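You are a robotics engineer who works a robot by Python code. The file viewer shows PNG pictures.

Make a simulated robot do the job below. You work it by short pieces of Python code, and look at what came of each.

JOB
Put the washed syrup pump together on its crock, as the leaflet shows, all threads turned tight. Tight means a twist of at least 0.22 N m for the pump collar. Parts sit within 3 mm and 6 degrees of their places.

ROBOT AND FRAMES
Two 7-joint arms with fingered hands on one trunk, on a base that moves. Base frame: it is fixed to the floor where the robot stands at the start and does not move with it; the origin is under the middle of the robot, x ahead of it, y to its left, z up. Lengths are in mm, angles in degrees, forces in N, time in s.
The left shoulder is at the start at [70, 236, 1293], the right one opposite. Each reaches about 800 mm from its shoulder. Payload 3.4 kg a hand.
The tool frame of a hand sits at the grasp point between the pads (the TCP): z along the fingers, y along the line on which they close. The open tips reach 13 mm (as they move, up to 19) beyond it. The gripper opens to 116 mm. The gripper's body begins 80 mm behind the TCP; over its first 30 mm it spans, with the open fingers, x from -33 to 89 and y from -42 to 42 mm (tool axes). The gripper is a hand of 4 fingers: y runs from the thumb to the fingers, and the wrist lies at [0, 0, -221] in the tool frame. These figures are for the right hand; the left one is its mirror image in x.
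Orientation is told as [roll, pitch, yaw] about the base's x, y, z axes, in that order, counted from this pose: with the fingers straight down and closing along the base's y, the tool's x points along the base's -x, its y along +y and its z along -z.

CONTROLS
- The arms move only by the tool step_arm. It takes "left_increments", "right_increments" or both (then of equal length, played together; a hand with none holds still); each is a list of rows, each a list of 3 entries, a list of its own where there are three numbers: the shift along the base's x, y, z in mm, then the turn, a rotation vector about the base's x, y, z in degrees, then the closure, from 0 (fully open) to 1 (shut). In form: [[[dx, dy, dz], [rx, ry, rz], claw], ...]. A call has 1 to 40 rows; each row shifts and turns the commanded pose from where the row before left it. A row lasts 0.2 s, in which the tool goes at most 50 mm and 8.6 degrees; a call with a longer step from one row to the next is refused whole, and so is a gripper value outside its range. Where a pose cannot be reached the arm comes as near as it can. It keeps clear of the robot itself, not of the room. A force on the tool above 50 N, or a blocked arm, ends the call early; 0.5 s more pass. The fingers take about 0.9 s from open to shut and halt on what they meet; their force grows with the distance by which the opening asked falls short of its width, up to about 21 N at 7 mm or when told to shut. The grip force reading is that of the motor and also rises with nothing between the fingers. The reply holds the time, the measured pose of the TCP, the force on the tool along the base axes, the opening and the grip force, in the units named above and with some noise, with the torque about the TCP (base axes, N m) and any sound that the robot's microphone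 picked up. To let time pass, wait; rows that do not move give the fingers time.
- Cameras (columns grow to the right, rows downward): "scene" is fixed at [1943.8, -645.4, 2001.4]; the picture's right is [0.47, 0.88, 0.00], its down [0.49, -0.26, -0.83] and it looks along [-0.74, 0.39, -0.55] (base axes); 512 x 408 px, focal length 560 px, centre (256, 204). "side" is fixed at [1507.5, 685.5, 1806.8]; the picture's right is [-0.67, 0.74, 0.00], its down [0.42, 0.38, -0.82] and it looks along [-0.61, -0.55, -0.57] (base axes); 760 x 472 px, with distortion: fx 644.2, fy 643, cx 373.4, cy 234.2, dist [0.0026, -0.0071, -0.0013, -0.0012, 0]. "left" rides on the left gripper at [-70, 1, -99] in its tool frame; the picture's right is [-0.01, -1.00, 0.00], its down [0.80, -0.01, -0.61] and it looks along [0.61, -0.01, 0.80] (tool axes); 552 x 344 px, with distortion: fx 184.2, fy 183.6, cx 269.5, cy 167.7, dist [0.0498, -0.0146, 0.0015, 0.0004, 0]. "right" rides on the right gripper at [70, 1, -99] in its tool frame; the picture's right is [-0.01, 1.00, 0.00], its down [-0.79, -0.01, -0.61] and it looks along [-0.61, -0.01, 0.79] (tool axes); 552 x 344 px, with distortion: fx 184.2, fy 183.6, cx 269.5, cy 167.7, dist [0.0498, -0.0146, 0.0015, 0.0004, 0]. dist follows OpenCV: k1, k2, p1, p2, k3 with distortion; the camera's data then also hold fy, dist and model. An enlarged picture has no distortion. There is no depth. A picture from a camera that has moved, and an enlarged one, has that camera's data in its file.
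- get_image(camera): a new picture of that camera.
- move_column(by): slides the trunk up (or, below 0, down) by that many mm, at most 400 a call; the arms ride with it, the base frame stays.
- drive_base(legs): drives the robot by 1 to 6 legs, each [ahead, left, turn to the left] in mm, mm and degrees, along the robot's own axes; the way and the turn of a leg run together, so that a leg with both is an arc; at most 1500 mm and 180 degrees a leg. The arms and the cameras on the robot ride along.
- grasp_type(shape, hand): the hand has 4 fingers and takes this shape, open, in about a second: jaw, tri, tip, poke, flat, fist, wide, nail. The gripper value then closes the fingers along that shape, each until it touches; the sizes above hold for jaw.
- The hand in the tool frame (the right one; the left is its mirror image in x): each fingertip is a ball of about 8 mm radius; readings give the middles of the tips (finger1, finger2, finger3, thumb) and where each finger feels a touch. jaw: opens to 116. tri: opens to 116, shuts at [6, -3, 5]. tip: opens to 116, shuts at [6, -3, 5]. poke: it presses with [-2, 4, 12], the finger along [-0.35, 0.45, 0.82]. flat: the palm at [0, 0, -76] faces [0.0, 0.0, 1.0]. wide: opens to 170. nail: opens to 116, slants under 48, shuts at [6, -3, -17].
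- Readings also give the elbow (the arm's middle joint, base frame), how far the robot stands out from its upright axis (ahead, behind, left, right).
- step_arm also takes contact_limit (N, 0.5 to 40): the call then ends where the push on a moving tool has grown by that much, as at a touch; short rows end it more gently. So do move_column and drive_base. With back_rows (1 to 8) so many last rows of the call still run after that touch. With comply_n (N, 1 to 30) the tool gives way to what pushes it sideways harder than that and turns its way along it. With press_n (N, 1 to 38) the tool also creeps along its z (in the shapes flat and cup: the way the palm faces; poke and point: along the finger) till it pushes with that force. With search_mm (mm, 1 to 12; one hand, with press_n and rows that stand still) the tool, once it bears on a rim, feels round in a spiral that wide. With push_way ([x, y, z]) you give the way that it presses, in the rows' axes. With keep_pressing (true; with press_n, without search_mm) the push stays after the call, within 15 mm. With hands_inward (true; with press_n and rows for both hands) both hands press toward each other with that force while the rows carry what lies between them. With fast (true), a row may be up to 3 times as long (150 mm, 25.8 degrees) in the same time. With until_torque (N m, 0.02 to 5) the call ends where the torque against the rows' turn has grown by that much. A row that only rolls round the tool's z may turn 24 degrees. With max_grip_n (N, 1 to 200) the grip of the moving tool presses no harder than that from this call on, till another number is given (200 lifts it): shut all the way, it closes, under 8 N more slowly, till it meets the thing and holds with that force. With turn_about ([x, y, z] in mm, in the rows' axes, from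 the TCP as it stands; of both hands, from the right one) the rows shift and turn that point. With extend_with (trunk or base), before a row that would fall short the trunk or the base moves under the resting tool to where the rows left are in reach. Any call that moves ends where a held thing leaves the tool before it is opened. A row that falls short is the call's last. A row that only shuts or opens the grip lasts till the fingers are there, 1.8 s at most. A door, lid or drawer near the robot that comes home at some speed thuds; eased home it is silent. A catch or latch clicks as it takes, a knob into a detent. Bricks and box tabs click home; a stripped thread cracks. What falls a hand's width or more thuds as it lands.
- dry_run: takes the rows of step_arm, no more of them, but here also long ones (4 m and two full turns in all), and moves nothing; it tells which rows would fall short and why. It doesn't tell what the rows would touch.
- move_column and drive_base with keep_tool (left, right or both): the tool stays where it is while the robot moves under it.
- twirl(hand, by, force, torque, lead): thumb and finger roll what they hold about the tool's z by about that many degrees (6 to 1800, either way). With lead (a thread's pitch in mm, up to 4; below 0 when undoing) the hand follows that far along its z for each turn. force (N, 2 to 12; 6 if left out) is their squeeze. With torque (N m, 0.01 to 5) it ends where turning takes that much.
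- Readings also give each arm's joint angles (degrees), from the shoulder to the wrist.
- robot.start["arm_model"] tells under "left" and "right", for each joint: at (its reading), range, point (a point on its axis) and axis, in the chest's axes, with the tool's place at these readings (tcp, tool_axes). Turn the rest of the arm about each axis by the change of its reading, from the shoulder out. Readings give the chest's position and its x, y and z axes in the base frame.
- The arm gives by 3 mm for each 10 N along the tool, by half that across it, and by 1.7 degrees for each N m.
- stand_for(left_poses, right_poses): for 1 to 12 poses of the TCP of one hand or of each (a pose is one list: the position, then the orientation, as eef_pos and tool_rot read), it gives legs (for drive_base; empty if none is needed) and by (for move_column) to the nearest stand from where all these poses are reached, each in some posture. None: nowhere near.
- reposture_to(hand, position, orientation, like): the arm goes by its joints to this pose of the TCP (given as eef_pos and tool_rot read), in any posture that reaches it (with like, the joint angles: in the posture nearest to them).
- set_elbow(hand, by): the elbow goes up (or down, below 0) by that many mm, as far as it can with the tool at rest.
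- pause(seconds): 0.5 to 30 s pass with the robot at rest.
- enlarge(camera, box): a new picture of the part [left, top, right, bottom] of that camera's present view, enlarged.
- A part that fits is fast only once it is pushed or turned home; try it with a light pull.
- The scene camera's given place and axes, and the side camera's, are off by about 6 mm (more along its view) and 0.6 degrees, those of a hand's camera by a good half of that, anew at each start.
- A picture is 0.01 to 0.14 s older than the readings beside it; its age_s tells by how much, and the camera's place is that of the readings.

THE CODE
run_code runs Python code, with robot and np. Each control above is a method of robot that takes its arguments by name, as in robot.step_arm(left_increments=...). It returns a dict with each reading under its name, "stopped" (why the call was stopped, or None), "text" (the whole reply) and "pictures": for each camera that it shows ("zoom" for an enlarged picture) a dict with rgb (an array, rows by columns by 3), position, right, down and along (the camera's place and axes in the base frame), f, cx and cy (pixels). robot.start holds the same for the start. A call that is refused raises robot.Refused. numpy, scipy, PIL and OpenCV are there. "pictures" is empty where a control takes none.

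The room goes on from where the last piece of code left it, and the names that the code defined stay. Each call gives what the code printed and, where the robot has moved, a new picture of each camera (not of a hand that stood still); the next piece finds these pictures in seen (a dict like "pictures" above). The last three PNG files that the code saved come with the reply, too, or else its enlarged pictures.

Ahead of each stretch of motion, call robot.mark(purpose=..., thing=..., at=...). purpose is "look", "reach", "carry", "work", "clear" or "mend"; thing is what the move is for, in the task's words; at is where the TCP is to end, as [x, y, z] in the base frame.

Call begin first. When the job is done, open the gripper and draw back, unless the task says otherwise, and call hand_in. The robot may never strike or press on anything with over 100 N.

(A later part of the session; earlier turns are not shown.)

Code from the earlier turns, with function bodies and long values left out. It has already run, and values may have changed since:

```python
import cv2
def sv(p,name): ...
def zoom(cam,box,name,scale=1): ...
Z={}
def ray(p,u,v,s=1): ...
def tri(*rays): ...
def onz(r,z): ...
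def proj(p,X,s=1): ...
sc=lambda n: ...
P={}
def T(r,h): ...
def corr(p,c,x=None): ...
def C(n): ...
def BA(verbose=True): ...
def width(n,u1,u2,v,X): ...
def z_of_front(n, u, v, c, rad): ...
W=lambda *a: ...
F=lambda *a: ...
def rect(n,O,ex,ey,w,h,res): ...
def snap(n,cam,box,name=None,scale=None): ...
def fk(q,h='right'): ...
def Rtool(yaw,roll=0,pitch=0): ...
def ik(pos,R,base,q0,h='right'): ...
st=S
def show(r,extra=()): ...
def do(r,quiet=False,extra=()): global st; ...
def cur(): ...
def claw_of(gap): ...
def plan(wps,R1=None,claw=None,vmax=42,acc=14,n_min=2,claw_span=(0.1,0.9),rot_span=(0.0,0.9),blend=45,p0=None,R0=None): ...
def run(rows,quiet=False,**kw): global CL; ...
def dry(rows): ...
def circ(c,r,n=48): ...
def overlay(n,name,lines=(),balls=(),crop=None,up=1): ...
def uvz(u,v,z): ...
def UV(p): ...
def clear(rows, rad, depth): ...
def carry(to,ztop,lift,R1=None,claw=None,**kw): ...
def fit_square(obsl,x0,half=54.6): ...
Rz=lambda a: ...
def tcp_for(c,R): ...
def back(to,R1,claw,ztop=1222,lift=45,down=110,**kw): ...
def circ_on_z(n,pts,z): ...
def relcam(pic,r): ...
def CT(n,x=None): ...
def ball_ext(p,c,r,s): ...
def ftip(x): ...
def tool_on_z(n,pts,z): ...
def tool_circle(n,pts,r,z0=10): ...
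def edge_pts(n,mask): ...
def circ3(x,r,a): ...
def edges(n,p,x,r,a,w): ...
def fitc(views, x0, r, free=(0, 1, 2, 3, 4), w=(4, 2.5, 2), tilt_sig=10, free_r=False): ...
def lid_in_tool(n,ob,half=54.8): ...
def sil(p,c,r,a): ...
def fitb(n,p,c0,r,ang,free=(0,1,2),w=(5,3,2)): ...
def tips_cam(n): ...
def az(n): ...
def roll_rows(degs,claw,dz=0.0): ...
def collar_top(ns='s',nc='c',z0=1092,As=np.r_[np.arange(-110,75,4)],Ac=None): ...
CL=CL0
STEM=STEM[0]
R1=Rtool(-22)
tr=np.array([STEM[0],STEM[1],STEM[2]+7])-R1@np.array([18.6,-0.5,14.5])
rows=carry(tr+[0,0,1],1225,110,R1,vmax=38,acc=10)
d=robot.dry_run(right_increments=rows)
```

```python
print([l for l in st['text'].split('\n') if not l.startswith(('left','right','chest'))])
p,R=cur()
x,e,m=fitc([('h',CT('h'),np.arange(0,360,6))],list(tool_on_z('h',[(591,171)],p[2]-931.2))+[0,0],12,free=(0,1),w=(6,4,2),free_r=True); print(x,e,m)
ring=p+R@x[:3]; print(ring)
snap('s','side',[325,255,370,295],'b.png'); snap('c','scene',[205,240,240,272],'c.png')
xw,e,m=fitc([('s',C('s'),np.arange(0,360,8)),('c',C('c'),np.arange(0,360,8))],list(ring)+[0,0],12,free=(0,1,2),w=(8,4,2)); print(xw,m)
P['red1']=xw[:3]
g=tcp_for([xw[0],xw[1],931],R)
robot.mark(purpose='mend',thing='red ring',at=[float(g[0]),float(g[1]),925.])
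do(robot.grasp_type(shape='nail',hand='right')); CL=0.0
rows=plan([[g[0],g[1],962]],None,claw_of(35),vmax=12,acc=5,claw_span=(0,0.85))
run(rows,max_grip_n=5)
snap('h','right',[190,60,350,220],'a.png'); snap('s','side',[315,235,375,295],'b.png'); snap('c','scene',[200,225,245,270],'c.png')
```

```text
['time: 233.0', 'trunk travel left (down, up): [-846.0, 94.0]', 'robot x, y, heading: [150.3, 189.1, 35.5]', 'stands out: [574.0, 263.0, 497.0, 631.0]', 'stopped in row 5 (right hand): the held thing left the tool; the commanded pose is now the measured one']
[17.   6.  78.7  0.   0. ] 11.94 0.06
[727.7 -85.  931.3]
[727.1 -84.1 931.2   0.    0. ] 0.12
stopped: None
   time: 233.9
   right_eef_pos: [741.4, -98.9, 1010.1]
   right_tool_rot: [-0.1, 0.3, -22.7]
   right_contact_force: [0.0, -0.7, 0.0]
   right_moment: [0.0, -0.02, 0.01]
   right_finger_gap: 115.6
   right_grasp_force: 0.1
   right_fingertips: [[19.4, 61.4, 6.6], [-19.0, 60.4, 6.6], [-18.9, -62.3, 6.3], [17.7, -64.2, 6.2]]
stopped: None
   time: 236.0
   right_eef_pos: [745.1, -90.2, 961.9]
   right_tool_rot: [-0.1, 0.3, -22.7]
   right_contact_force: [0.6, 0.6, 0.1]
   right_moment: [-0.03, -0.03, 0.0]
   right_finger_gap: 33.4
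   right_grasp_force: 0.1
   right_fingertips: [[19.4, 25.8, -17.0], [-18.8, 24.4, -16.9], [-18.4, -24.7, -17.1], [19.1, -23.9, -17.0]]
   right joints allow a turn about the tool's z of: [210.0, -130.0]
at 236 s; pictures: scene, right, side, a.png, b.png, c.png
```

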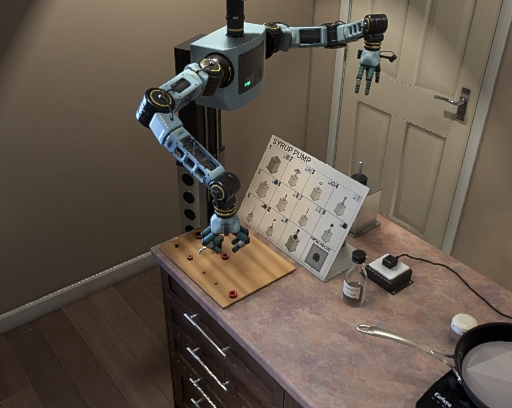

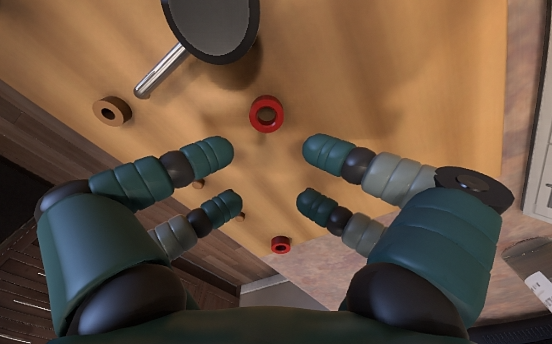

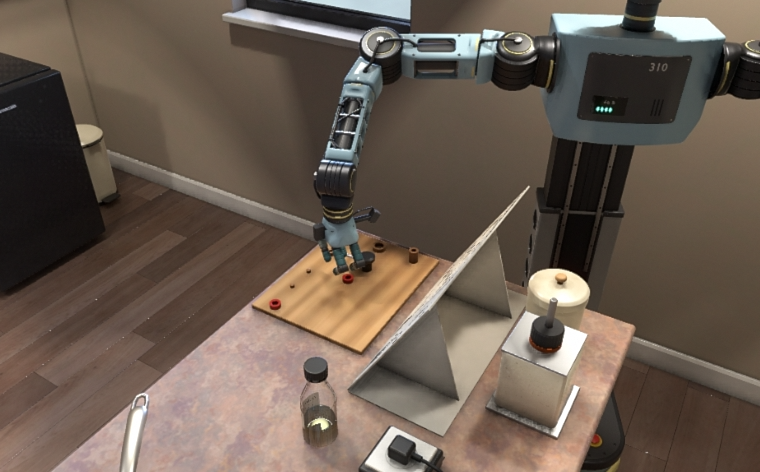

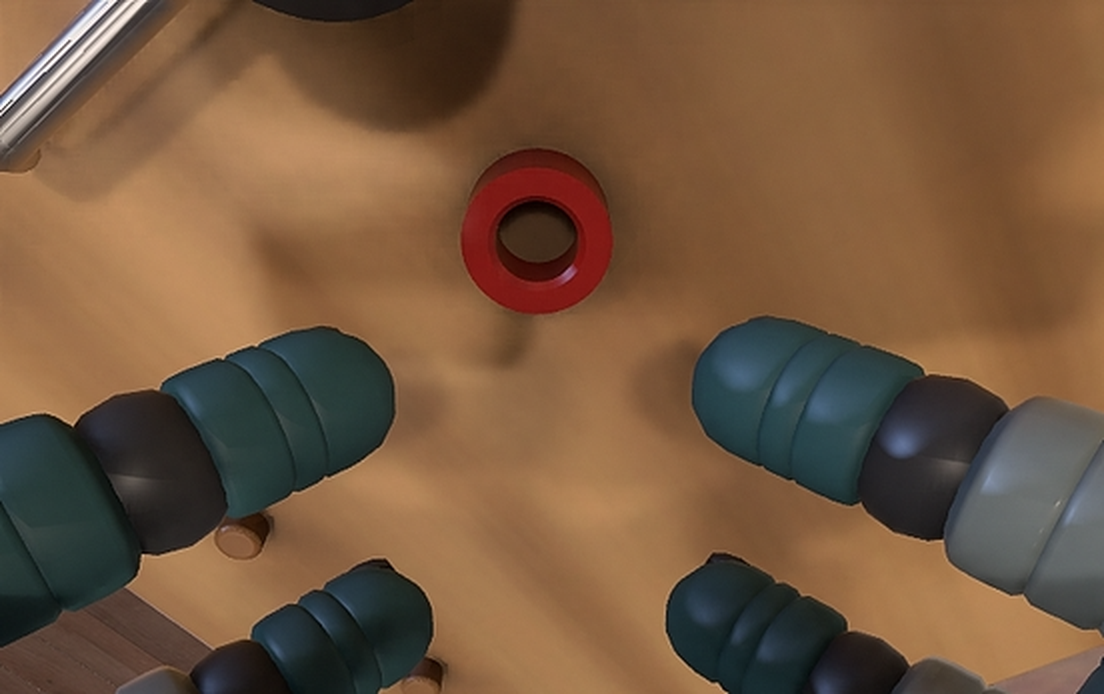

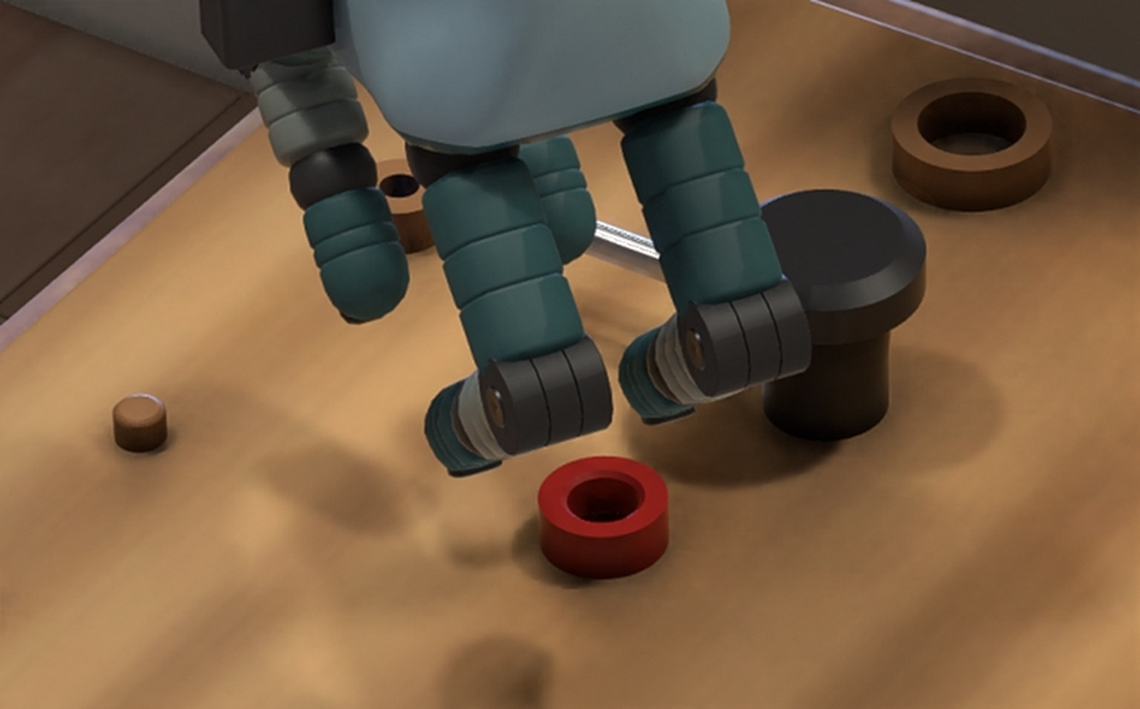

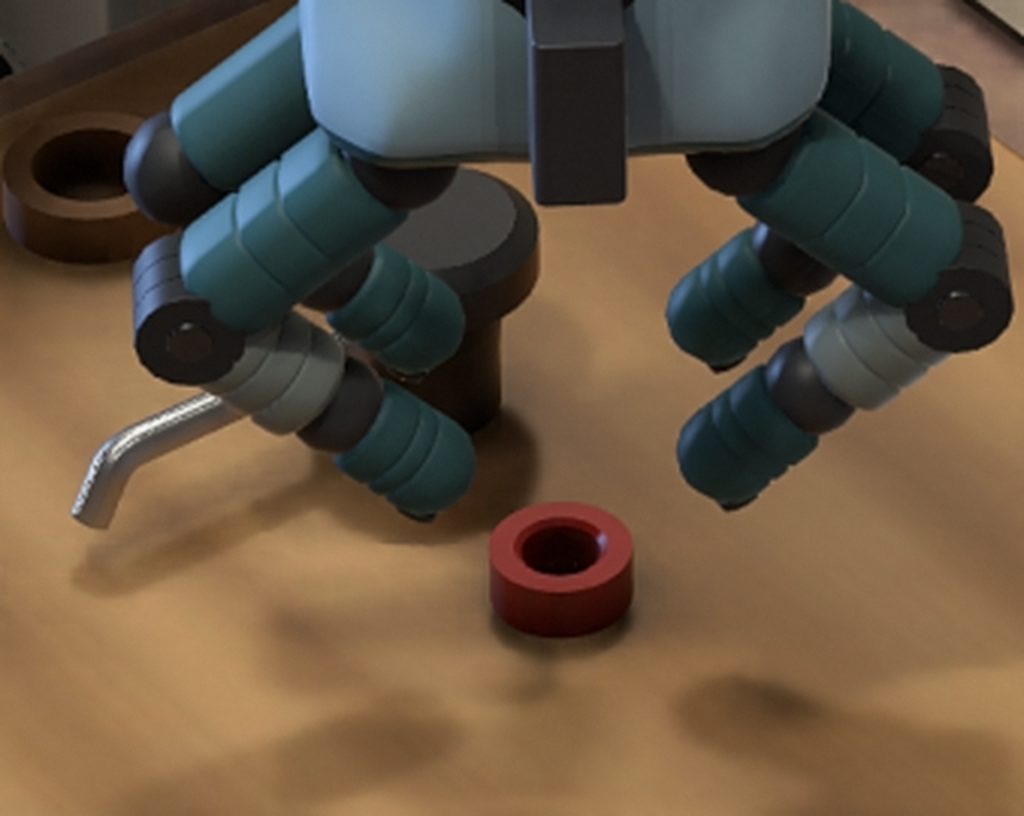

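```python
p,R=cur()
x,e,m=fitc([('h',CT('h'),np.arange(0,360,6))],list(tool_on_z('h',[(537,240)],p[2]-931.2))+[0,0],12,free=(0,1),w=(6,4,2),free_r=True); print(x,e,m)
a,e1=fitb('h',CT('h'),[19,25,-17],8.09,np.arange(130,270,4),free=(0,1),w=(8,4,2)); b,e2=fitb('h',CT('h'),[18.8,-24.5,-17],8.09,np.arange(-90,50,4),free=(0,1),w=(8,4,2)); print(a,b,e1,e2)
PINN=(a+b)/2
ring=p+R@x[:3]; R2=Rtool(-10)
g=ring-R2@np.array([PINN[0],PINN[1],0]); g[2]=921; print(g)
rows=plan([[g[0],g[1],938],g],R2,claw_of(35),vmax=10,acc=5,blend=8,rot_span=(0,0.6))
run(rows,quiet=True)
run([[[0,0,-z],[0,0,0],CL] for z in (2,2,1.5,1.2,1,1,1,1,1)],contact_limit=1.5)
snap('h','right',[210,100,330,200],'a.png'); snap('s','side',[325,255,375,300],'b.png'); snap('c','scene',[205,240,245,275],'c.png')
```

```text
[17.  -1.4 30.7  0.   0. ] 12.0 0.08
[ 19.6  24.6 -17. ] [ 19.  -24.3 -17. ] 0.34 0.24
[747.7 -88.4 921. ]
stopped: stopped in row 6 (right hand): the force on the tool changed by as much as was asked; the commanded pose now lies on the row's line, as far along as the tool got
   time: 239.3
   right_eef_pos: [746.7, -88.9, 913.7]
   right_tool_rot: [0.0, -0.1, -10.2]
   right_contact_force: [-0.2, -0.4, 0.2]
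   right_moment: [0.03, -0.02, 0.02]
   right_finger_gap: 34.7
   right_grasp_force: 0.1
   right_fingertips: [[18.3, 25.5, -16.1], [-19.7, 25.0, -16.8], [-19.3, -25.4, -17.0], [18.9, -25.1, -16.9]]
   right joints allow a turn about the tool's z of: [220.0, -120.0]
   stopped in row 6 (right hand): the force on the tool changed by as much as was asked; the commanded pose now lies on the row's line, as far along as the tool got
at 239 s; pictures: scene, right, side, a.png, b.png, c.png
```

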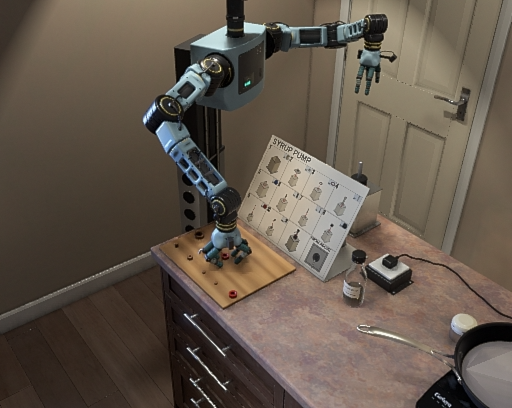

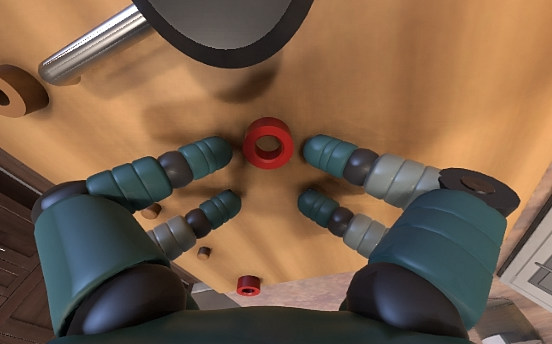

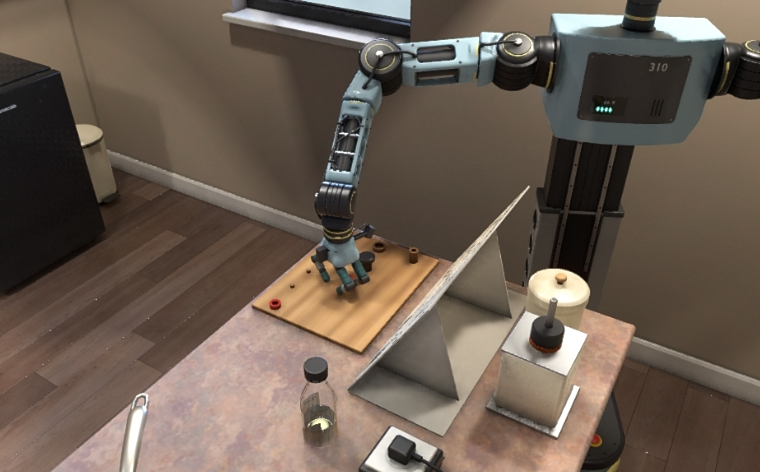

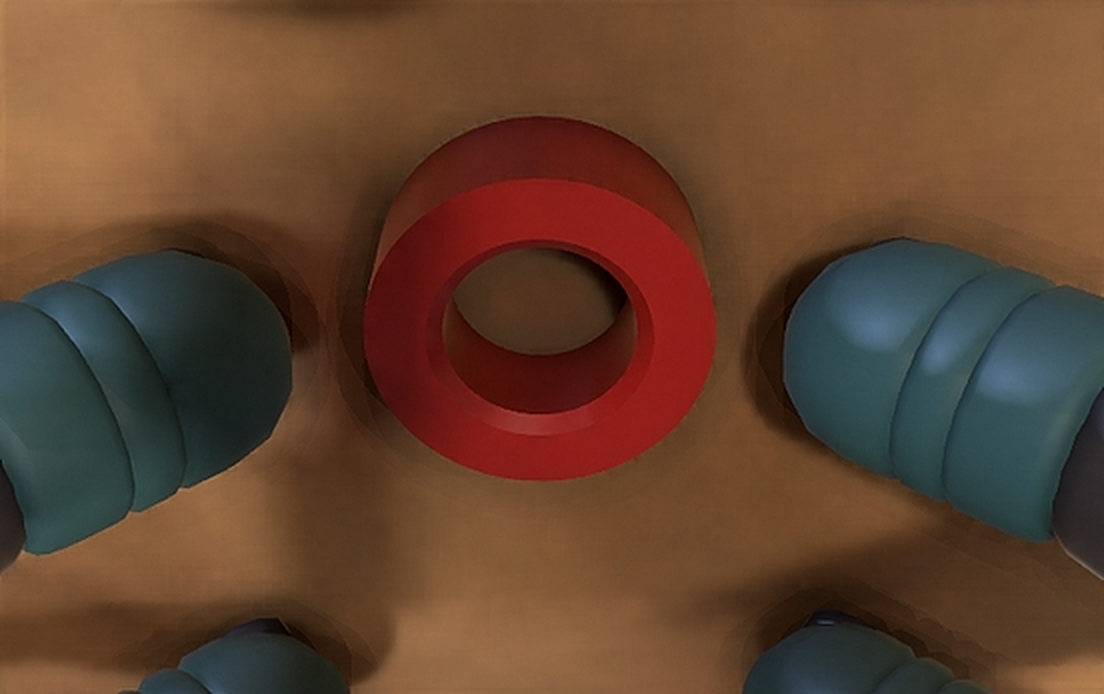

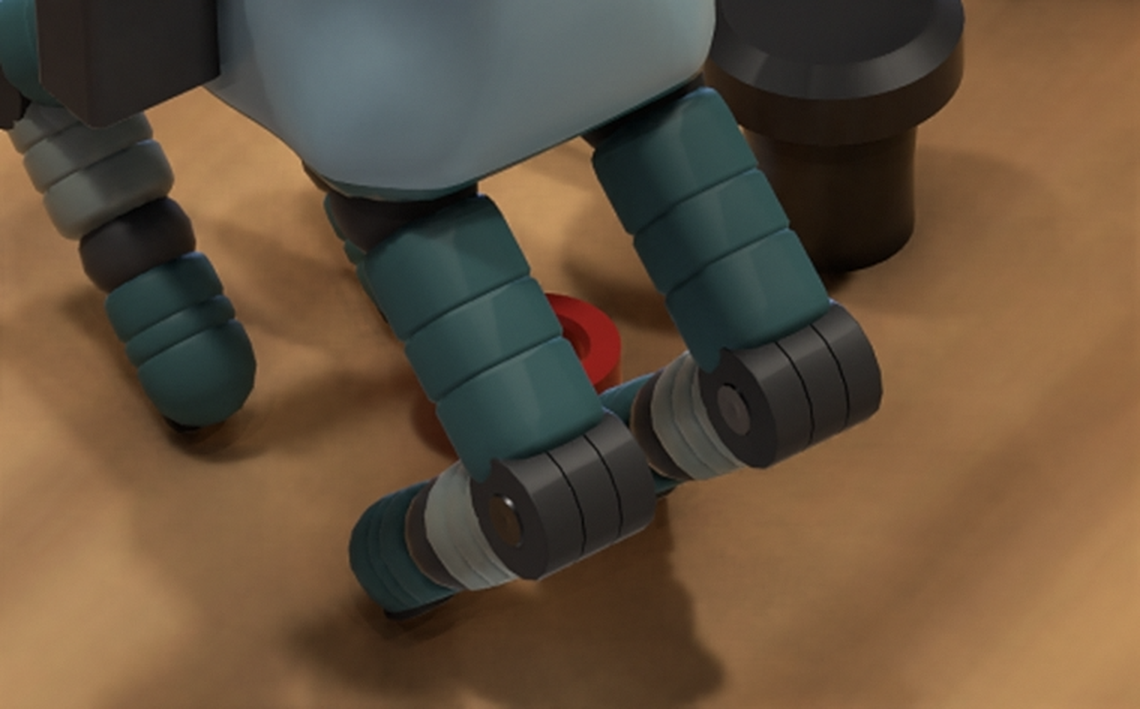

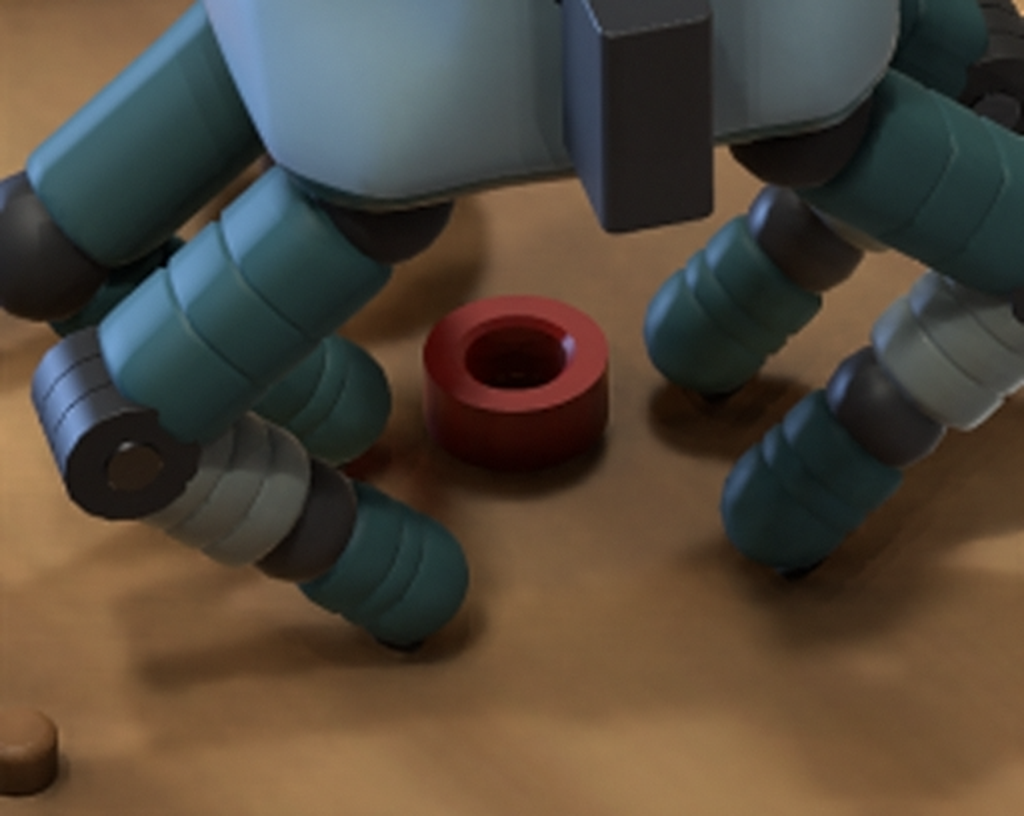

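```python
p,R=cur()
x0=list(tool_on_z('h',[(540,330)],p[2]-931.2))+[0,0]
x,e,m=fitc([('h',CT('h'),np.arange(0,360,6))],x0,12,free=(0,1,2),w=(8,4,2)); print(x0,x,e,m)
xb,e,m=fitc([('h',CT('h'),np.arange(-60,60,4))],[x[0],x[1],x[2]+10,0,0],12,free=(2,),w=(8,4,2)); print('bottom',xb,m)
def ntips(n):
    tp=np.array(st['right_fingertips'])
    a,e1=fitb(n,CT(n),[19,tp[0,1],-17],8.09,np.arange(130,270,4),free=(0,1),w=(8,4,2)); b,e2=fitb(n,CT(n),[18.8,tp[3,1],-17],8.09,np.arange(-90,50,4),free=(0,1),w=(8,4,2)); return a,b,e1,e2
print(ntips('h'))
```

```text
[np.float64(21.818545449329342), np.float64(0.46537253073806917), np.float64(-17.5), 0, 0] [ 20.4   0.4 -16.8   0.    0. ] 12.0 0.13
bottom [20.4  0.4 -6.9  0.   0. ] 0.13
(array([ 19. ,  25.2, -17. ]), array([ 18.9, -25. , -17. ]), 0.51, 0.56)
at 239 s; pictures: none, as the robot has not moved
```

```python
sh=R@np.array([1.4,0.3,0])
run([[[sh[0],sh[1],0],[0,0,0],CL],[[0,0,0],[0,0,0],CL],[[0,0,0],[0,0,0],CL]],press_n=4)
run([[[0,0,0],[0,0,0],claw_of(16)]]*3,press_n=4,max_grip_n=5)
snap('h','right',[210,100,330,200],'a.png'); snap('c','scene',[205,240,245,275],'c.png')
def ringfit(n,z=-17.5):
    x0=[19,0,z,0,0]
    return fitc([(n,CT(n),np.r_[np.arange(-60,61,4),np.arange(120,241,4)])],x0,12,free=(0,1,2),w=(14,8,4,2))
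print(ringfit('h'),ntips('h'))
```

```text
stopped: None
   time: 240.2
   right_eef_pos: [745.4, -88.1, 915.3]
   right_tool_rot: [0.0, -0.2, -10.3]
   right_contact_force: [2.4, -0.3, 4.8]
   right_mean force: [2.2, -0.56, 3.63]
   right_moment: [0.03, -0.01, -0.01]
   right_finger_gap: 34.1
   right_grasp_force: 0.0
   right_fingertips: [[18.3, 25.5, -16.1], [-19.7, 25.0, -16.8], [-19.3, -25.4, -17.0], [18.9, -25.1, -16.9]]
   right_touch: [[19.8, 23.6, -7.7], [-18.4, 23.4, -8.1], [-17.2, -24.3, -7.6], [18.6, -24.1, -8.0]]
   right joints allow a turn about the tool's z of: [220.0, -120.0]
stopped: None
   time: 241.4
   right_eef_pos: [747.5, -89.0, 912.5]
   right_tool_rot: [-0.1, -0.2, -10.3]
   right_contact_force: [0.9, 0.3, 1.8]
   right_mean force: [0.25, 0.29, 2.04]
   right_moment: [0.02, 0.06, 0.04]
   right_finger_gap: 20.4
   right_grasp_force: 5.0
   right_fingertips: [[18.8, 17.9, -18.0], [-18.7, 14.8, -19.1], [-19.3, -14.2, -19.7], [19.0, -18.2, -18.1]]
   right_touch: [[19.0, 12.2, -17.0], -, -, [17.9, -12.7, -15.1]]
   right joints allow a turn about the tool's z of: [220.0, -120.0]
(array([ 17.9,   0.2, -19. ,   0. ,   0. ]), 12.0, 0.2) (array([ 18.1,  18.5, -17. ]), array([ 17.9, -18.1, -17. ]), 0.55, 0.45)
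at 241 s; pictures: scene, right, side, a.png, c.png
```

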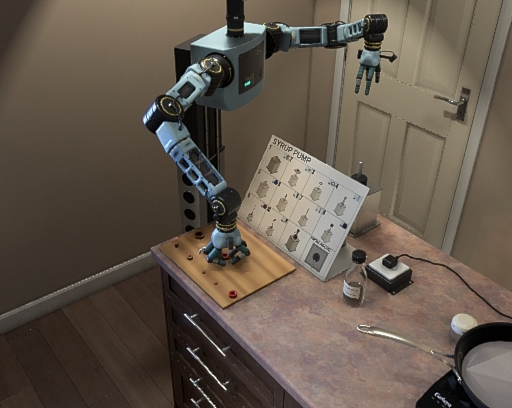

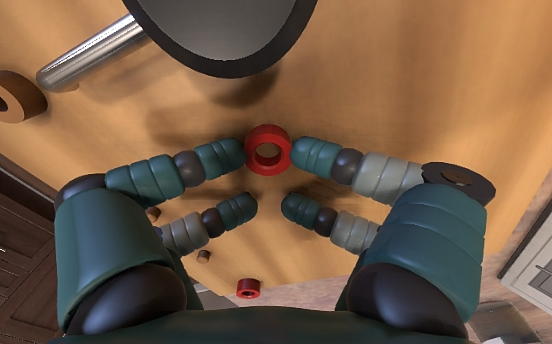

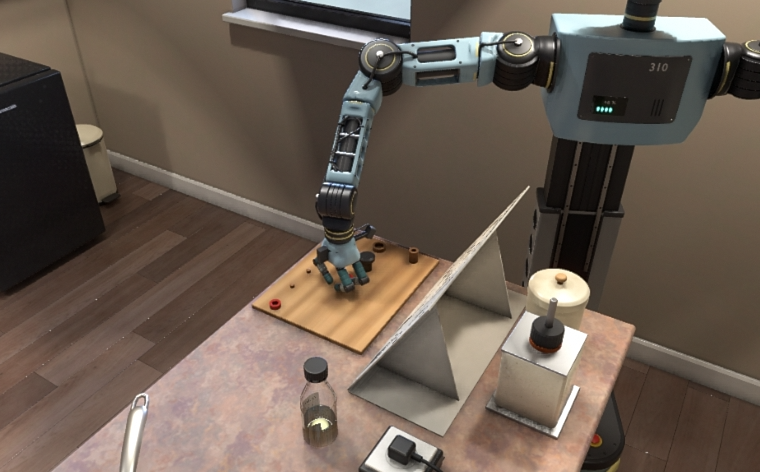

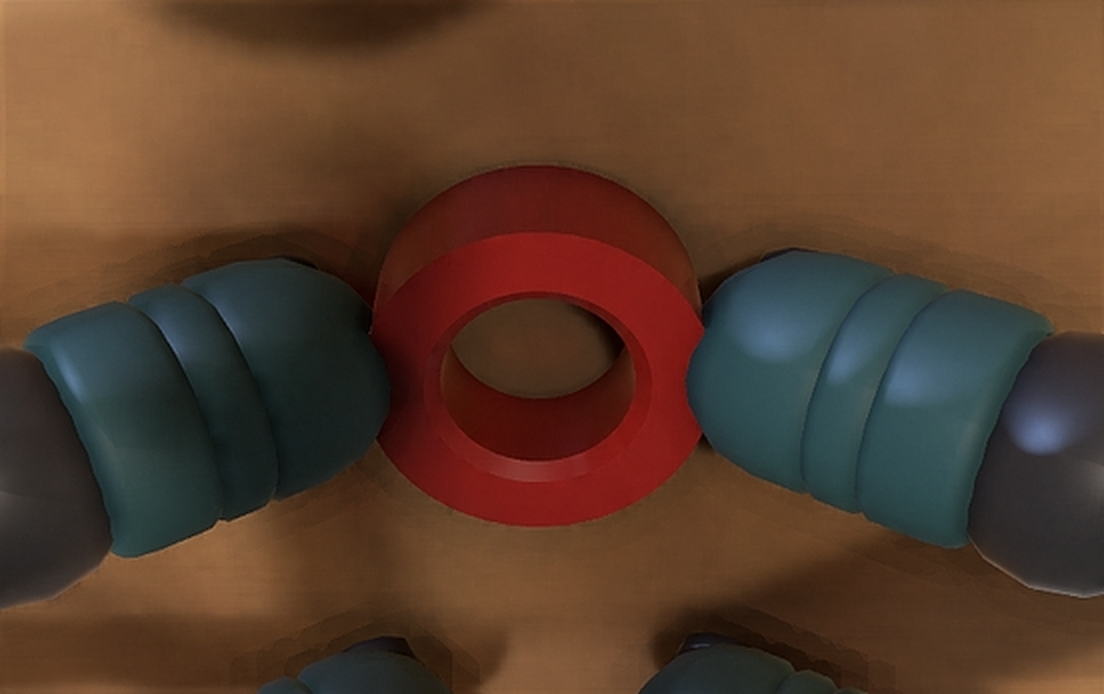

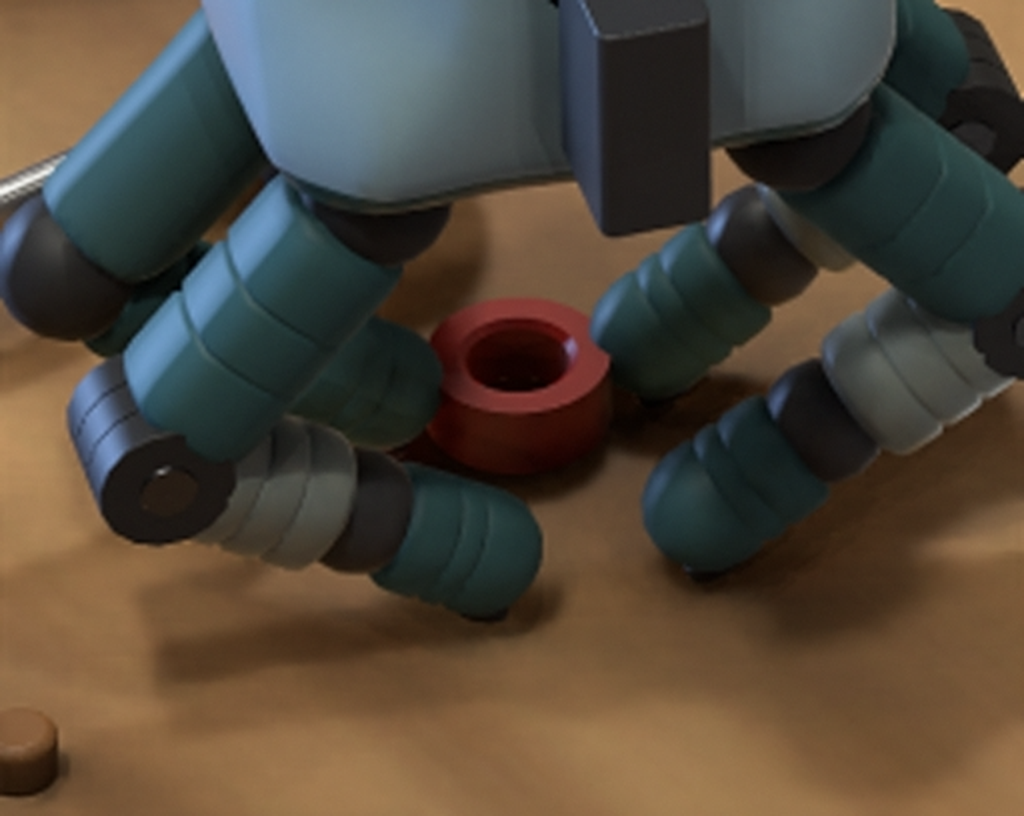

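```python
run([[[0,0,z],[0,0,0],CL] for z in (3,5,4)])
snap('h','right',[210,100,330,200]); print(ringfit('h',-19),ntips('h'))
do(robot.pause(seconds=1.5))
snap('h1','right',[210,100,330,200],'a.png'); snap('c','scene',[205,238,245,273],'c.png')
print(ringfit('h1',-19),ntips('h1'))
```

```text
stopped: None
   time: 242.7
   right_eef_pos: [746.6, -87.0, 924.6]
   right_tool_rot: [-0.1, -0.2, -10.3]
   right_contact_force: [0.3, 0.2, 0.1]
   right_moment: [-0.03, 0.02, 0.0]
   right_finger_gap: 18.4
   right_grasp_force: 5.6
   right_fingertips: [[18.4, 18.0, -16.9], [-19.2, 13.8, -19.7], [-19.1, -13.9, -19.8], [19.2, -16.3, -18.2]]
   right_touch: [[19.3, 12.1, -18.0], -, -, [18.2, -12.2, -18.0]]
   right joints allow a turn about the tool's z of: [220.0, -120.0]
(array([ 18.1,   0.6, -18.5,   0. ,   0. ]), 12.0, 0.38) (array([ 18.9,  18.7, -17. ]), array([ 18.3, -17.1, -17. ]), 0.41, 0.33)
stopped: None
   time: 244.2
   right_eef_pos: [746.6, -87.0, 924.5]
   right_tool_rot: [-0.1, -0.2, -10.3]
   right_contact_force: [0.0, -0.7, -1.3]
   right_mean force: [0.17, -0.2, -0.15]
   right_moment: [0.0, -0.01, 0.02]
   right_finger_gap: 18.4
   right_grasp_force: 5.3
   right_fingertips: [[19.2, 17.8, -18.8], [-19.2, 13.8, -19.7], [-19.1, -13.9, -19.8], [19.2, -16.3, -18.2]]
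   right_touch: [[18.7, 12.2, -17.9], -, -, [17.7, -10.9, -18.0]]
(array([ 18. ,   0.6, -18.5,   0. ,   0. ]), 12.0, 0.38) (array([ 18.6,  18.5, -17. ]), array([ 18.3, -17.2, -17. ]), 0.47, 0.47)
at 244 s; pictures: scene, right, side, a.png, c.png
```

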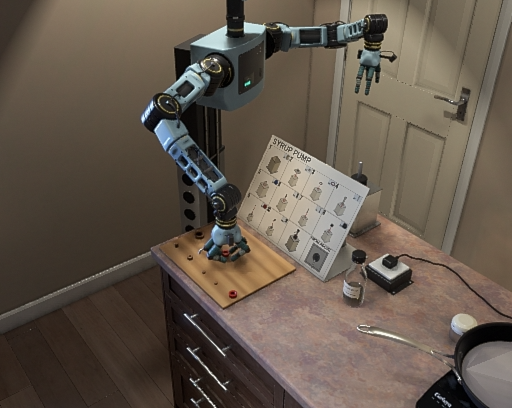

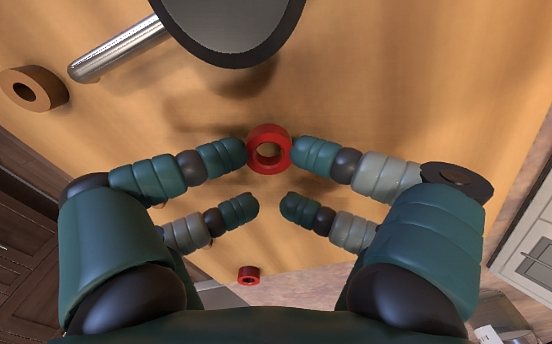

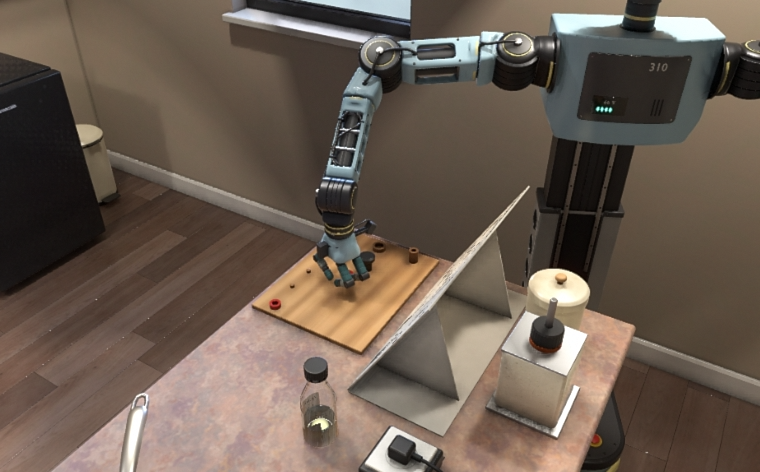

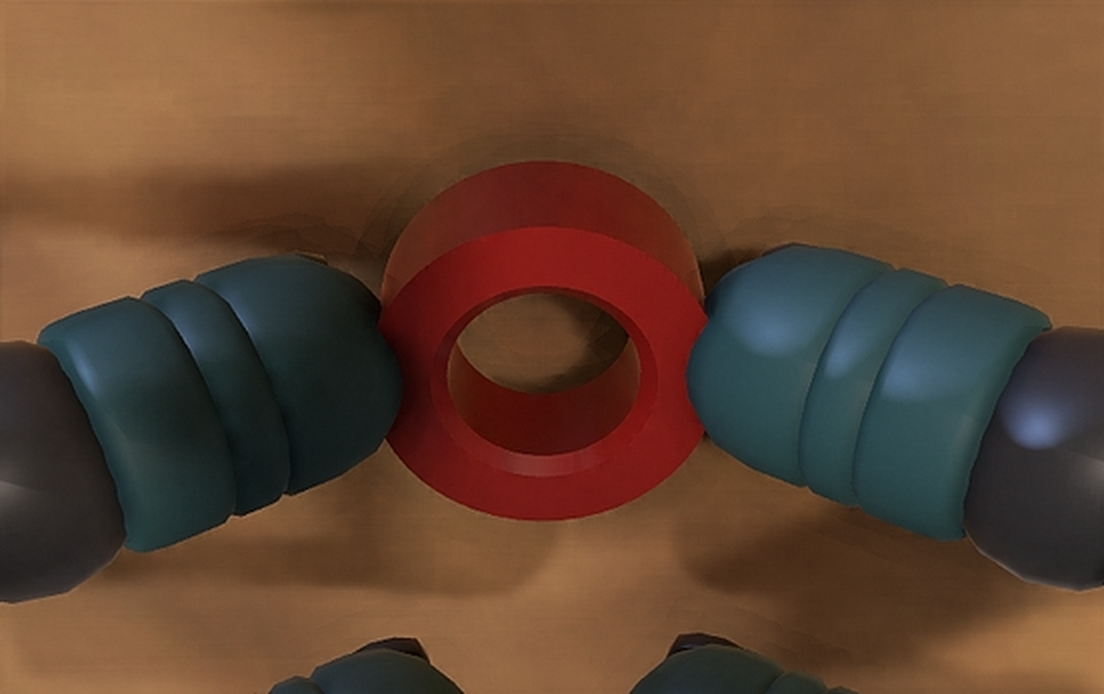

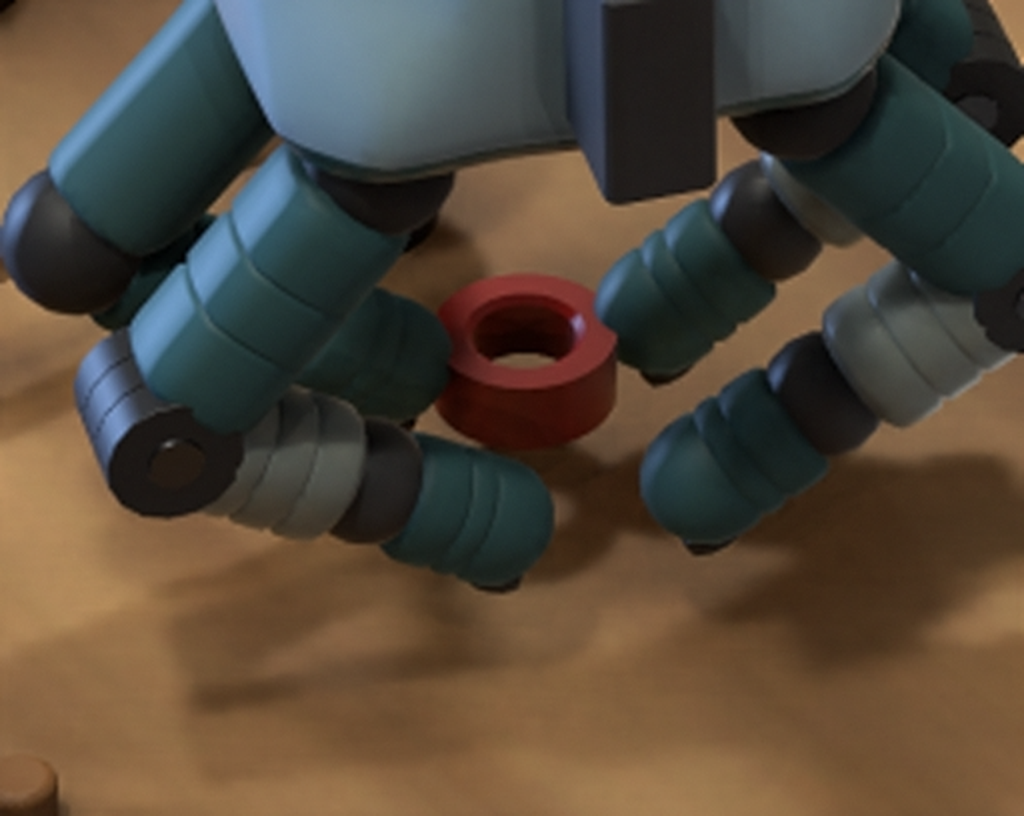

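```python
def reg(n0,n1,box,redonly=True):
    A=Z[n0]['rgb'].astype(np.float32); B=Z[n1]['rgb'].astype(np.float32)
    def f(I): 
        return cv2.GaussianBlur((I[...,0]-I[...,1])/(I.sum(2)+10),(0,0),1.0)
    x0,y0,x1,y1=[int(v/2) for v in box]
    a=f(A)[y0:y1,x0:x1]; b=f(B)[y0:y1,x0:x1]
    w=np.eye(2,3,dtype=np.float32)
    cc,w=cv2.findTransformECC(a,b,w,cv2.MOTION_TRANSLATION,(3,200,1e-7),None,1)
    return np.round(w[:,2]*2,2),round(cc,4)
print('ring',reg('h','h1',(440,140,650,540)),'thumb',reg('h','h1',(100,230,350,560)),'finger',reg('h','h1',(740,220,1000,550)), 'bg/other tips',reg('h','h1',(250,610,480,690)))
print('px per mm',340/24)
print(np.abs(Z['h']['rgb'].astype(int)-Z['h1']['rgb']).mean())
```

```text
ring (array([-1.9,  0.8], dtype=float32), 0.9957) thumb (array([-0.8, -0.8], dtype=float32), 0.997) finger (array([-2.4,  3. ], dtype=float32), 0.999) bg/other tips (array([-0. ,  0.1], dtype=float32), 0.9988)
px per mm 14.166666666666666
4.718873992398613
at 244 s; pictures: none, as the robot has not moved
```

```python
R2=Rtool(-10.3)
tr=np.array([STEM[0],STEM[1],STEM[2]+7])-R2@np.array([18.1,0.6,-8.6]); print(tr)
rows=carry(tr,1208,130,R2,vmax=40,acc=10); d=robot.dry_run(right_increments=rows); print(len(rows),d['text'],clear(rows,75,-8))
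if 'every row is in reach' in d['text'] and clear(rows,75,-8)>15:
    robot.mark(purpose='carry',thing='red ring',at=[float(tr[0]),float(tr[1]),1079.])
    run(rows); print(st['right_joint angles'],st['right_elbow'])
    snap('h','right',[210,100,330,200],'a.png'); snap('s','side',[525,270,585,330],'b.png'); snap('c','scene',[345,140,380,180],'c.png')
```

```text
[ 759.3  379.6 1141.2]
21 every row is in reach
right fingertips at the last pose, as now bent (base frame): [[743.0, 399.0, 1158.0], [780.0, 388.0, 1161.0], [775.0, 361.0, 1160.0], [737.0, 365.0, 1158.0]] 32.6
stopped: None
   time: 249.8
   right_eef_pos: [757.9, 376.1, 1140.8]
   right_tool_rot: [-0.1, -0.2, -10.3]
   right_contact_force: [-0.1, 0.1, 0.1]
   right_moment: [0.0, 0.02, 0.01]
   right_finger_gap: 18.4
   right_grasp_force: 5.1
   right_fingertips: [[19.2, 17.8, -18.8], [-19.2, 13.8, -19.7], [-19.1, -13.9, -19.8], [19.2, -16.3, -18.2]]
   right_touch: [[18.5, 11.5, -17.8], -, -, [18.4, -11.0, -18.3]]
   right joints allow a turn about the tool's z of: [190.0, -150.0]
[83.7, 25.3, -72.9, 57.5, 77.1, -98.8, -14.0] [604.8, 109.5, 1322.9]
at 250 s; pictures: scene, right, side, a.png, b.png, c.png
```

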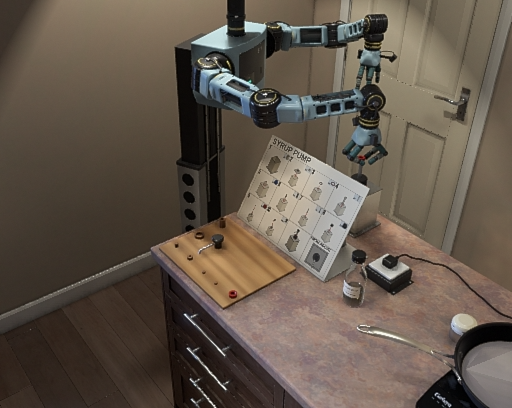

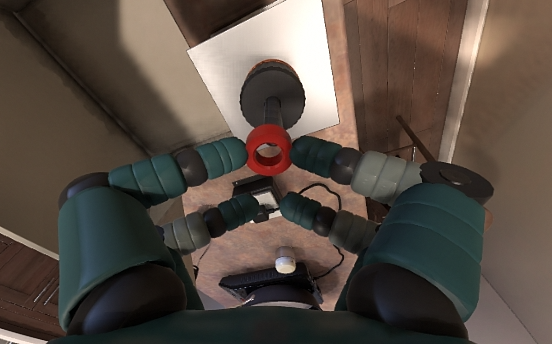

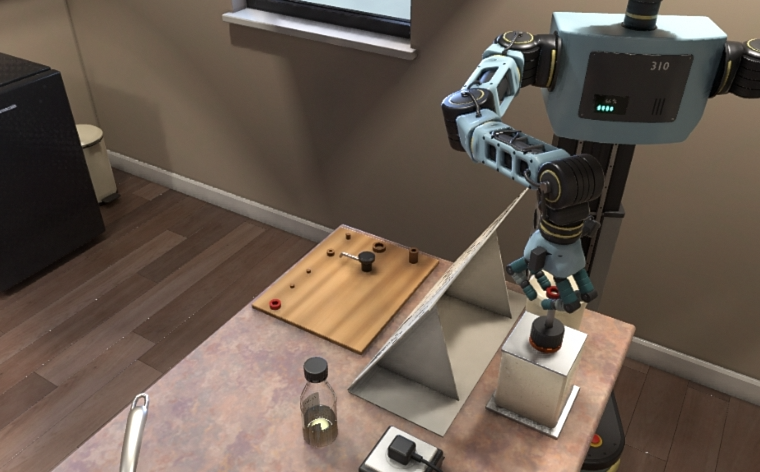

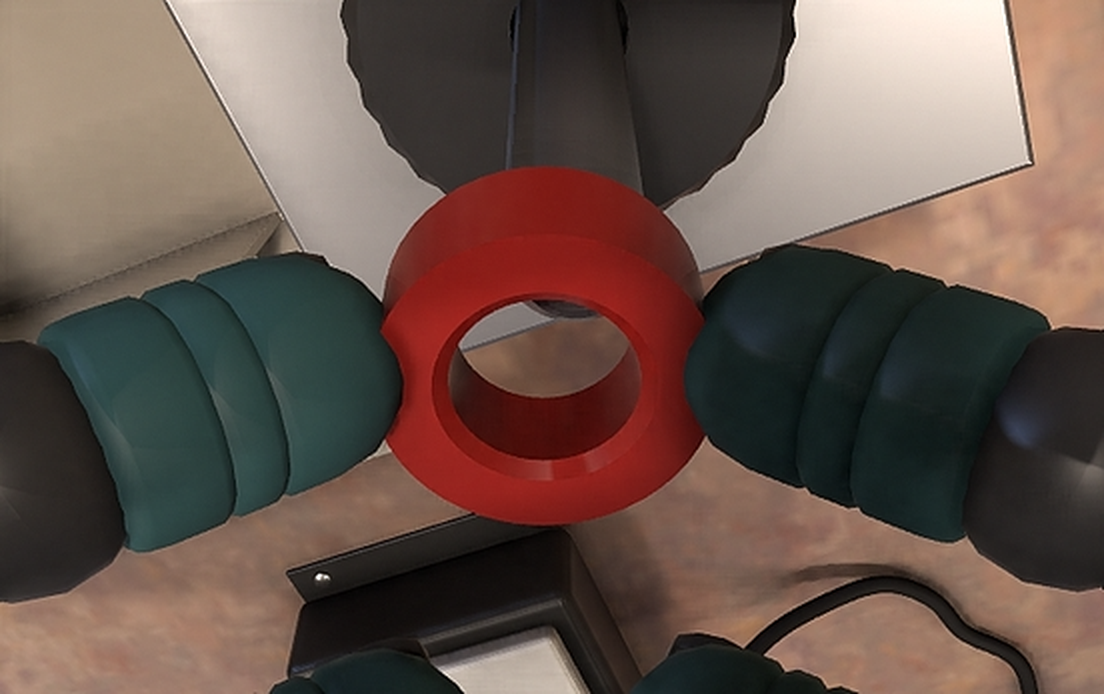

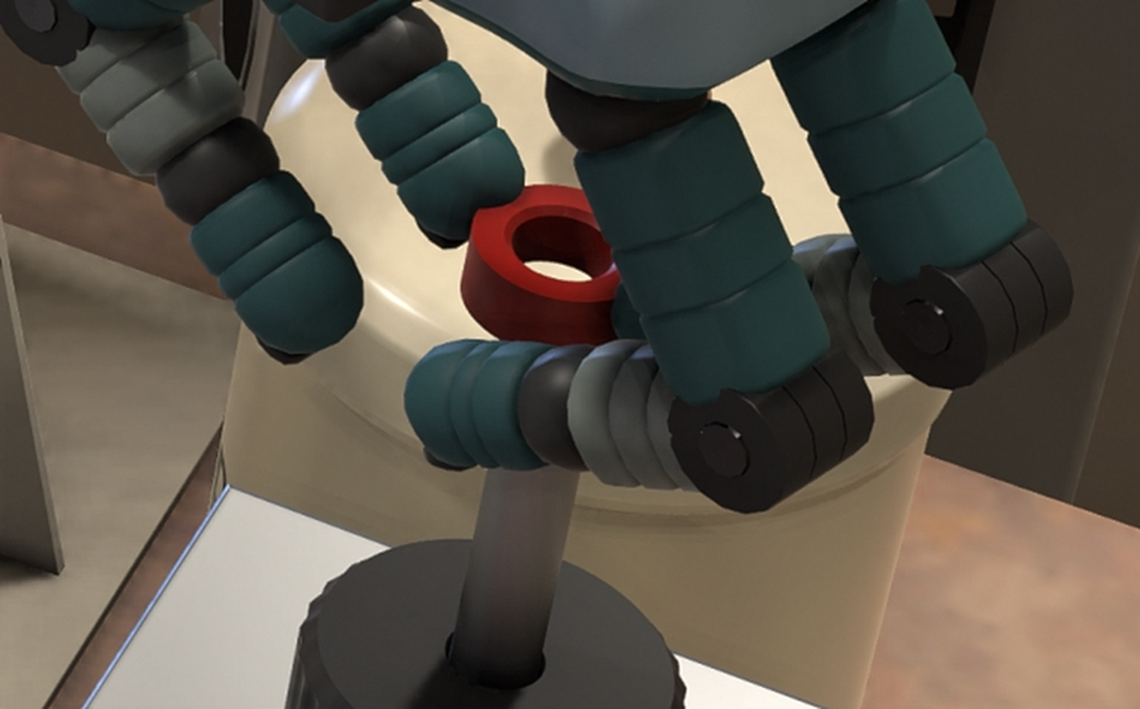

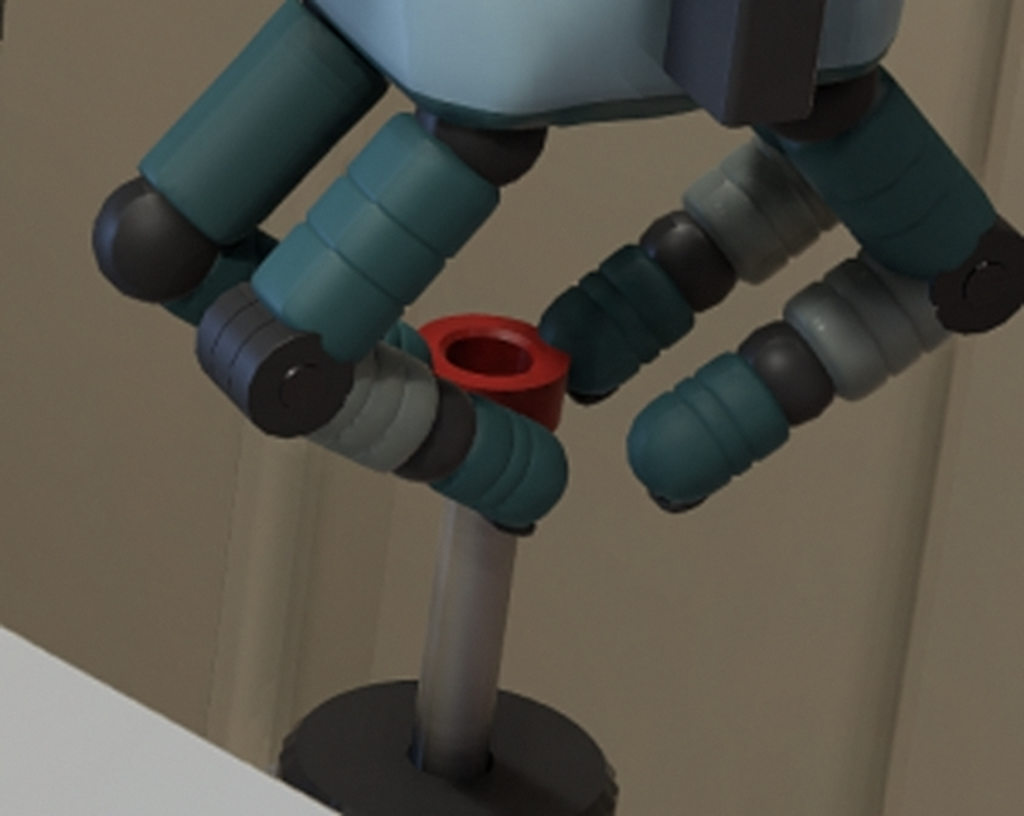

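```python
p,R=cur()
xr,e,m=ringfit('h',-18.5); print('ring tool',xr,m)
w0=tri(ray(C('s'),563,243,1.5),ray(C('c'),490,353,2)); print(w0)
xw,e,m=fitc([('s',C('s'),az('s')+np.r_[np.arange(-80,15,5),np.arange(-190,-150,5)]),('c',C('c'),az('c')+np.r_[np.arange(-30,70,5),np.arange(150,240,5)])],list(w0[0])+[0,0],12,free=(0,1,2),w=(6,4,2)); print('ring world',xw,m, 'stem',STEM)
print('offset world',STEM[:2]-xw[:2], 'tool',R.T@np.r_[STEM[:2]-xw[:2],0])
# stem in the hand picture: far rim of its top through the hole, and its two sides
zt=p[2]-STEM[2]
print(tool_on_z('h',[(575,318)],zt+2), tool_on_z('h',[(507,165)],zt+14), tool_on_z('h',[(642,185)],zt+14))
for u,v in ((507,160),(517,20),(641,180),(621,40)):
    r_=ray(CT('h'),u,v,2); d=r_[1]; print((u,v),[np.round(onz(r_,z)[:2],1) for z in (0,10,20,30,40,50)])
```

```text
ring tool [ 17.2   0.6 -18.1   0.    0. ] 0.25
(array([ 741.2,  381.1, 1159.3]), [np.float64(0.009343742922719847), np.float64(0.009343742922837583)])
ring world [ 741.2  381.  1159.5    0.     0. ] 0.17 stem [ 741.6  383.4 1142.8]
offset world [0.4 2.4] tool [ 0.1  2.4 -0. ]
[12.3  3.  -0. ] [20.4 -2.7 12. ] [18.4  9.  12. ]
(507, 160) [array([26.2, -2.1]), array([21.7, -2.6]), array([17.3, -3. ]), array([12.8, -3.5]), array([ 8.4, -4. ]), array([ 3.9, -4.4])]
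(517, 20) [array([36.7, -1. ]), array([33.4, -1.4]), array([30.1, -1.7]), array([26.9, -2.1]), array([23.6, -2.4]), array([20.3, -2.7])]
(641, 180) [array([24.4,  8.1]), array([19.8,  8.7]), array([15.1,  9.4]), array([10.5, 10.1]), array([ 5.8, 10.7]), array([ 1.2, 11.4])]
(621, 40) [array([35.2,  6.4]), array([31.7,  6.8]), array([28.3,  7.3]), array([24.8,  7.8]), array([21.4,  8.2]), array([17.9,  8.7])]
at 250 s; pictures: none, as the robot has not moved
```

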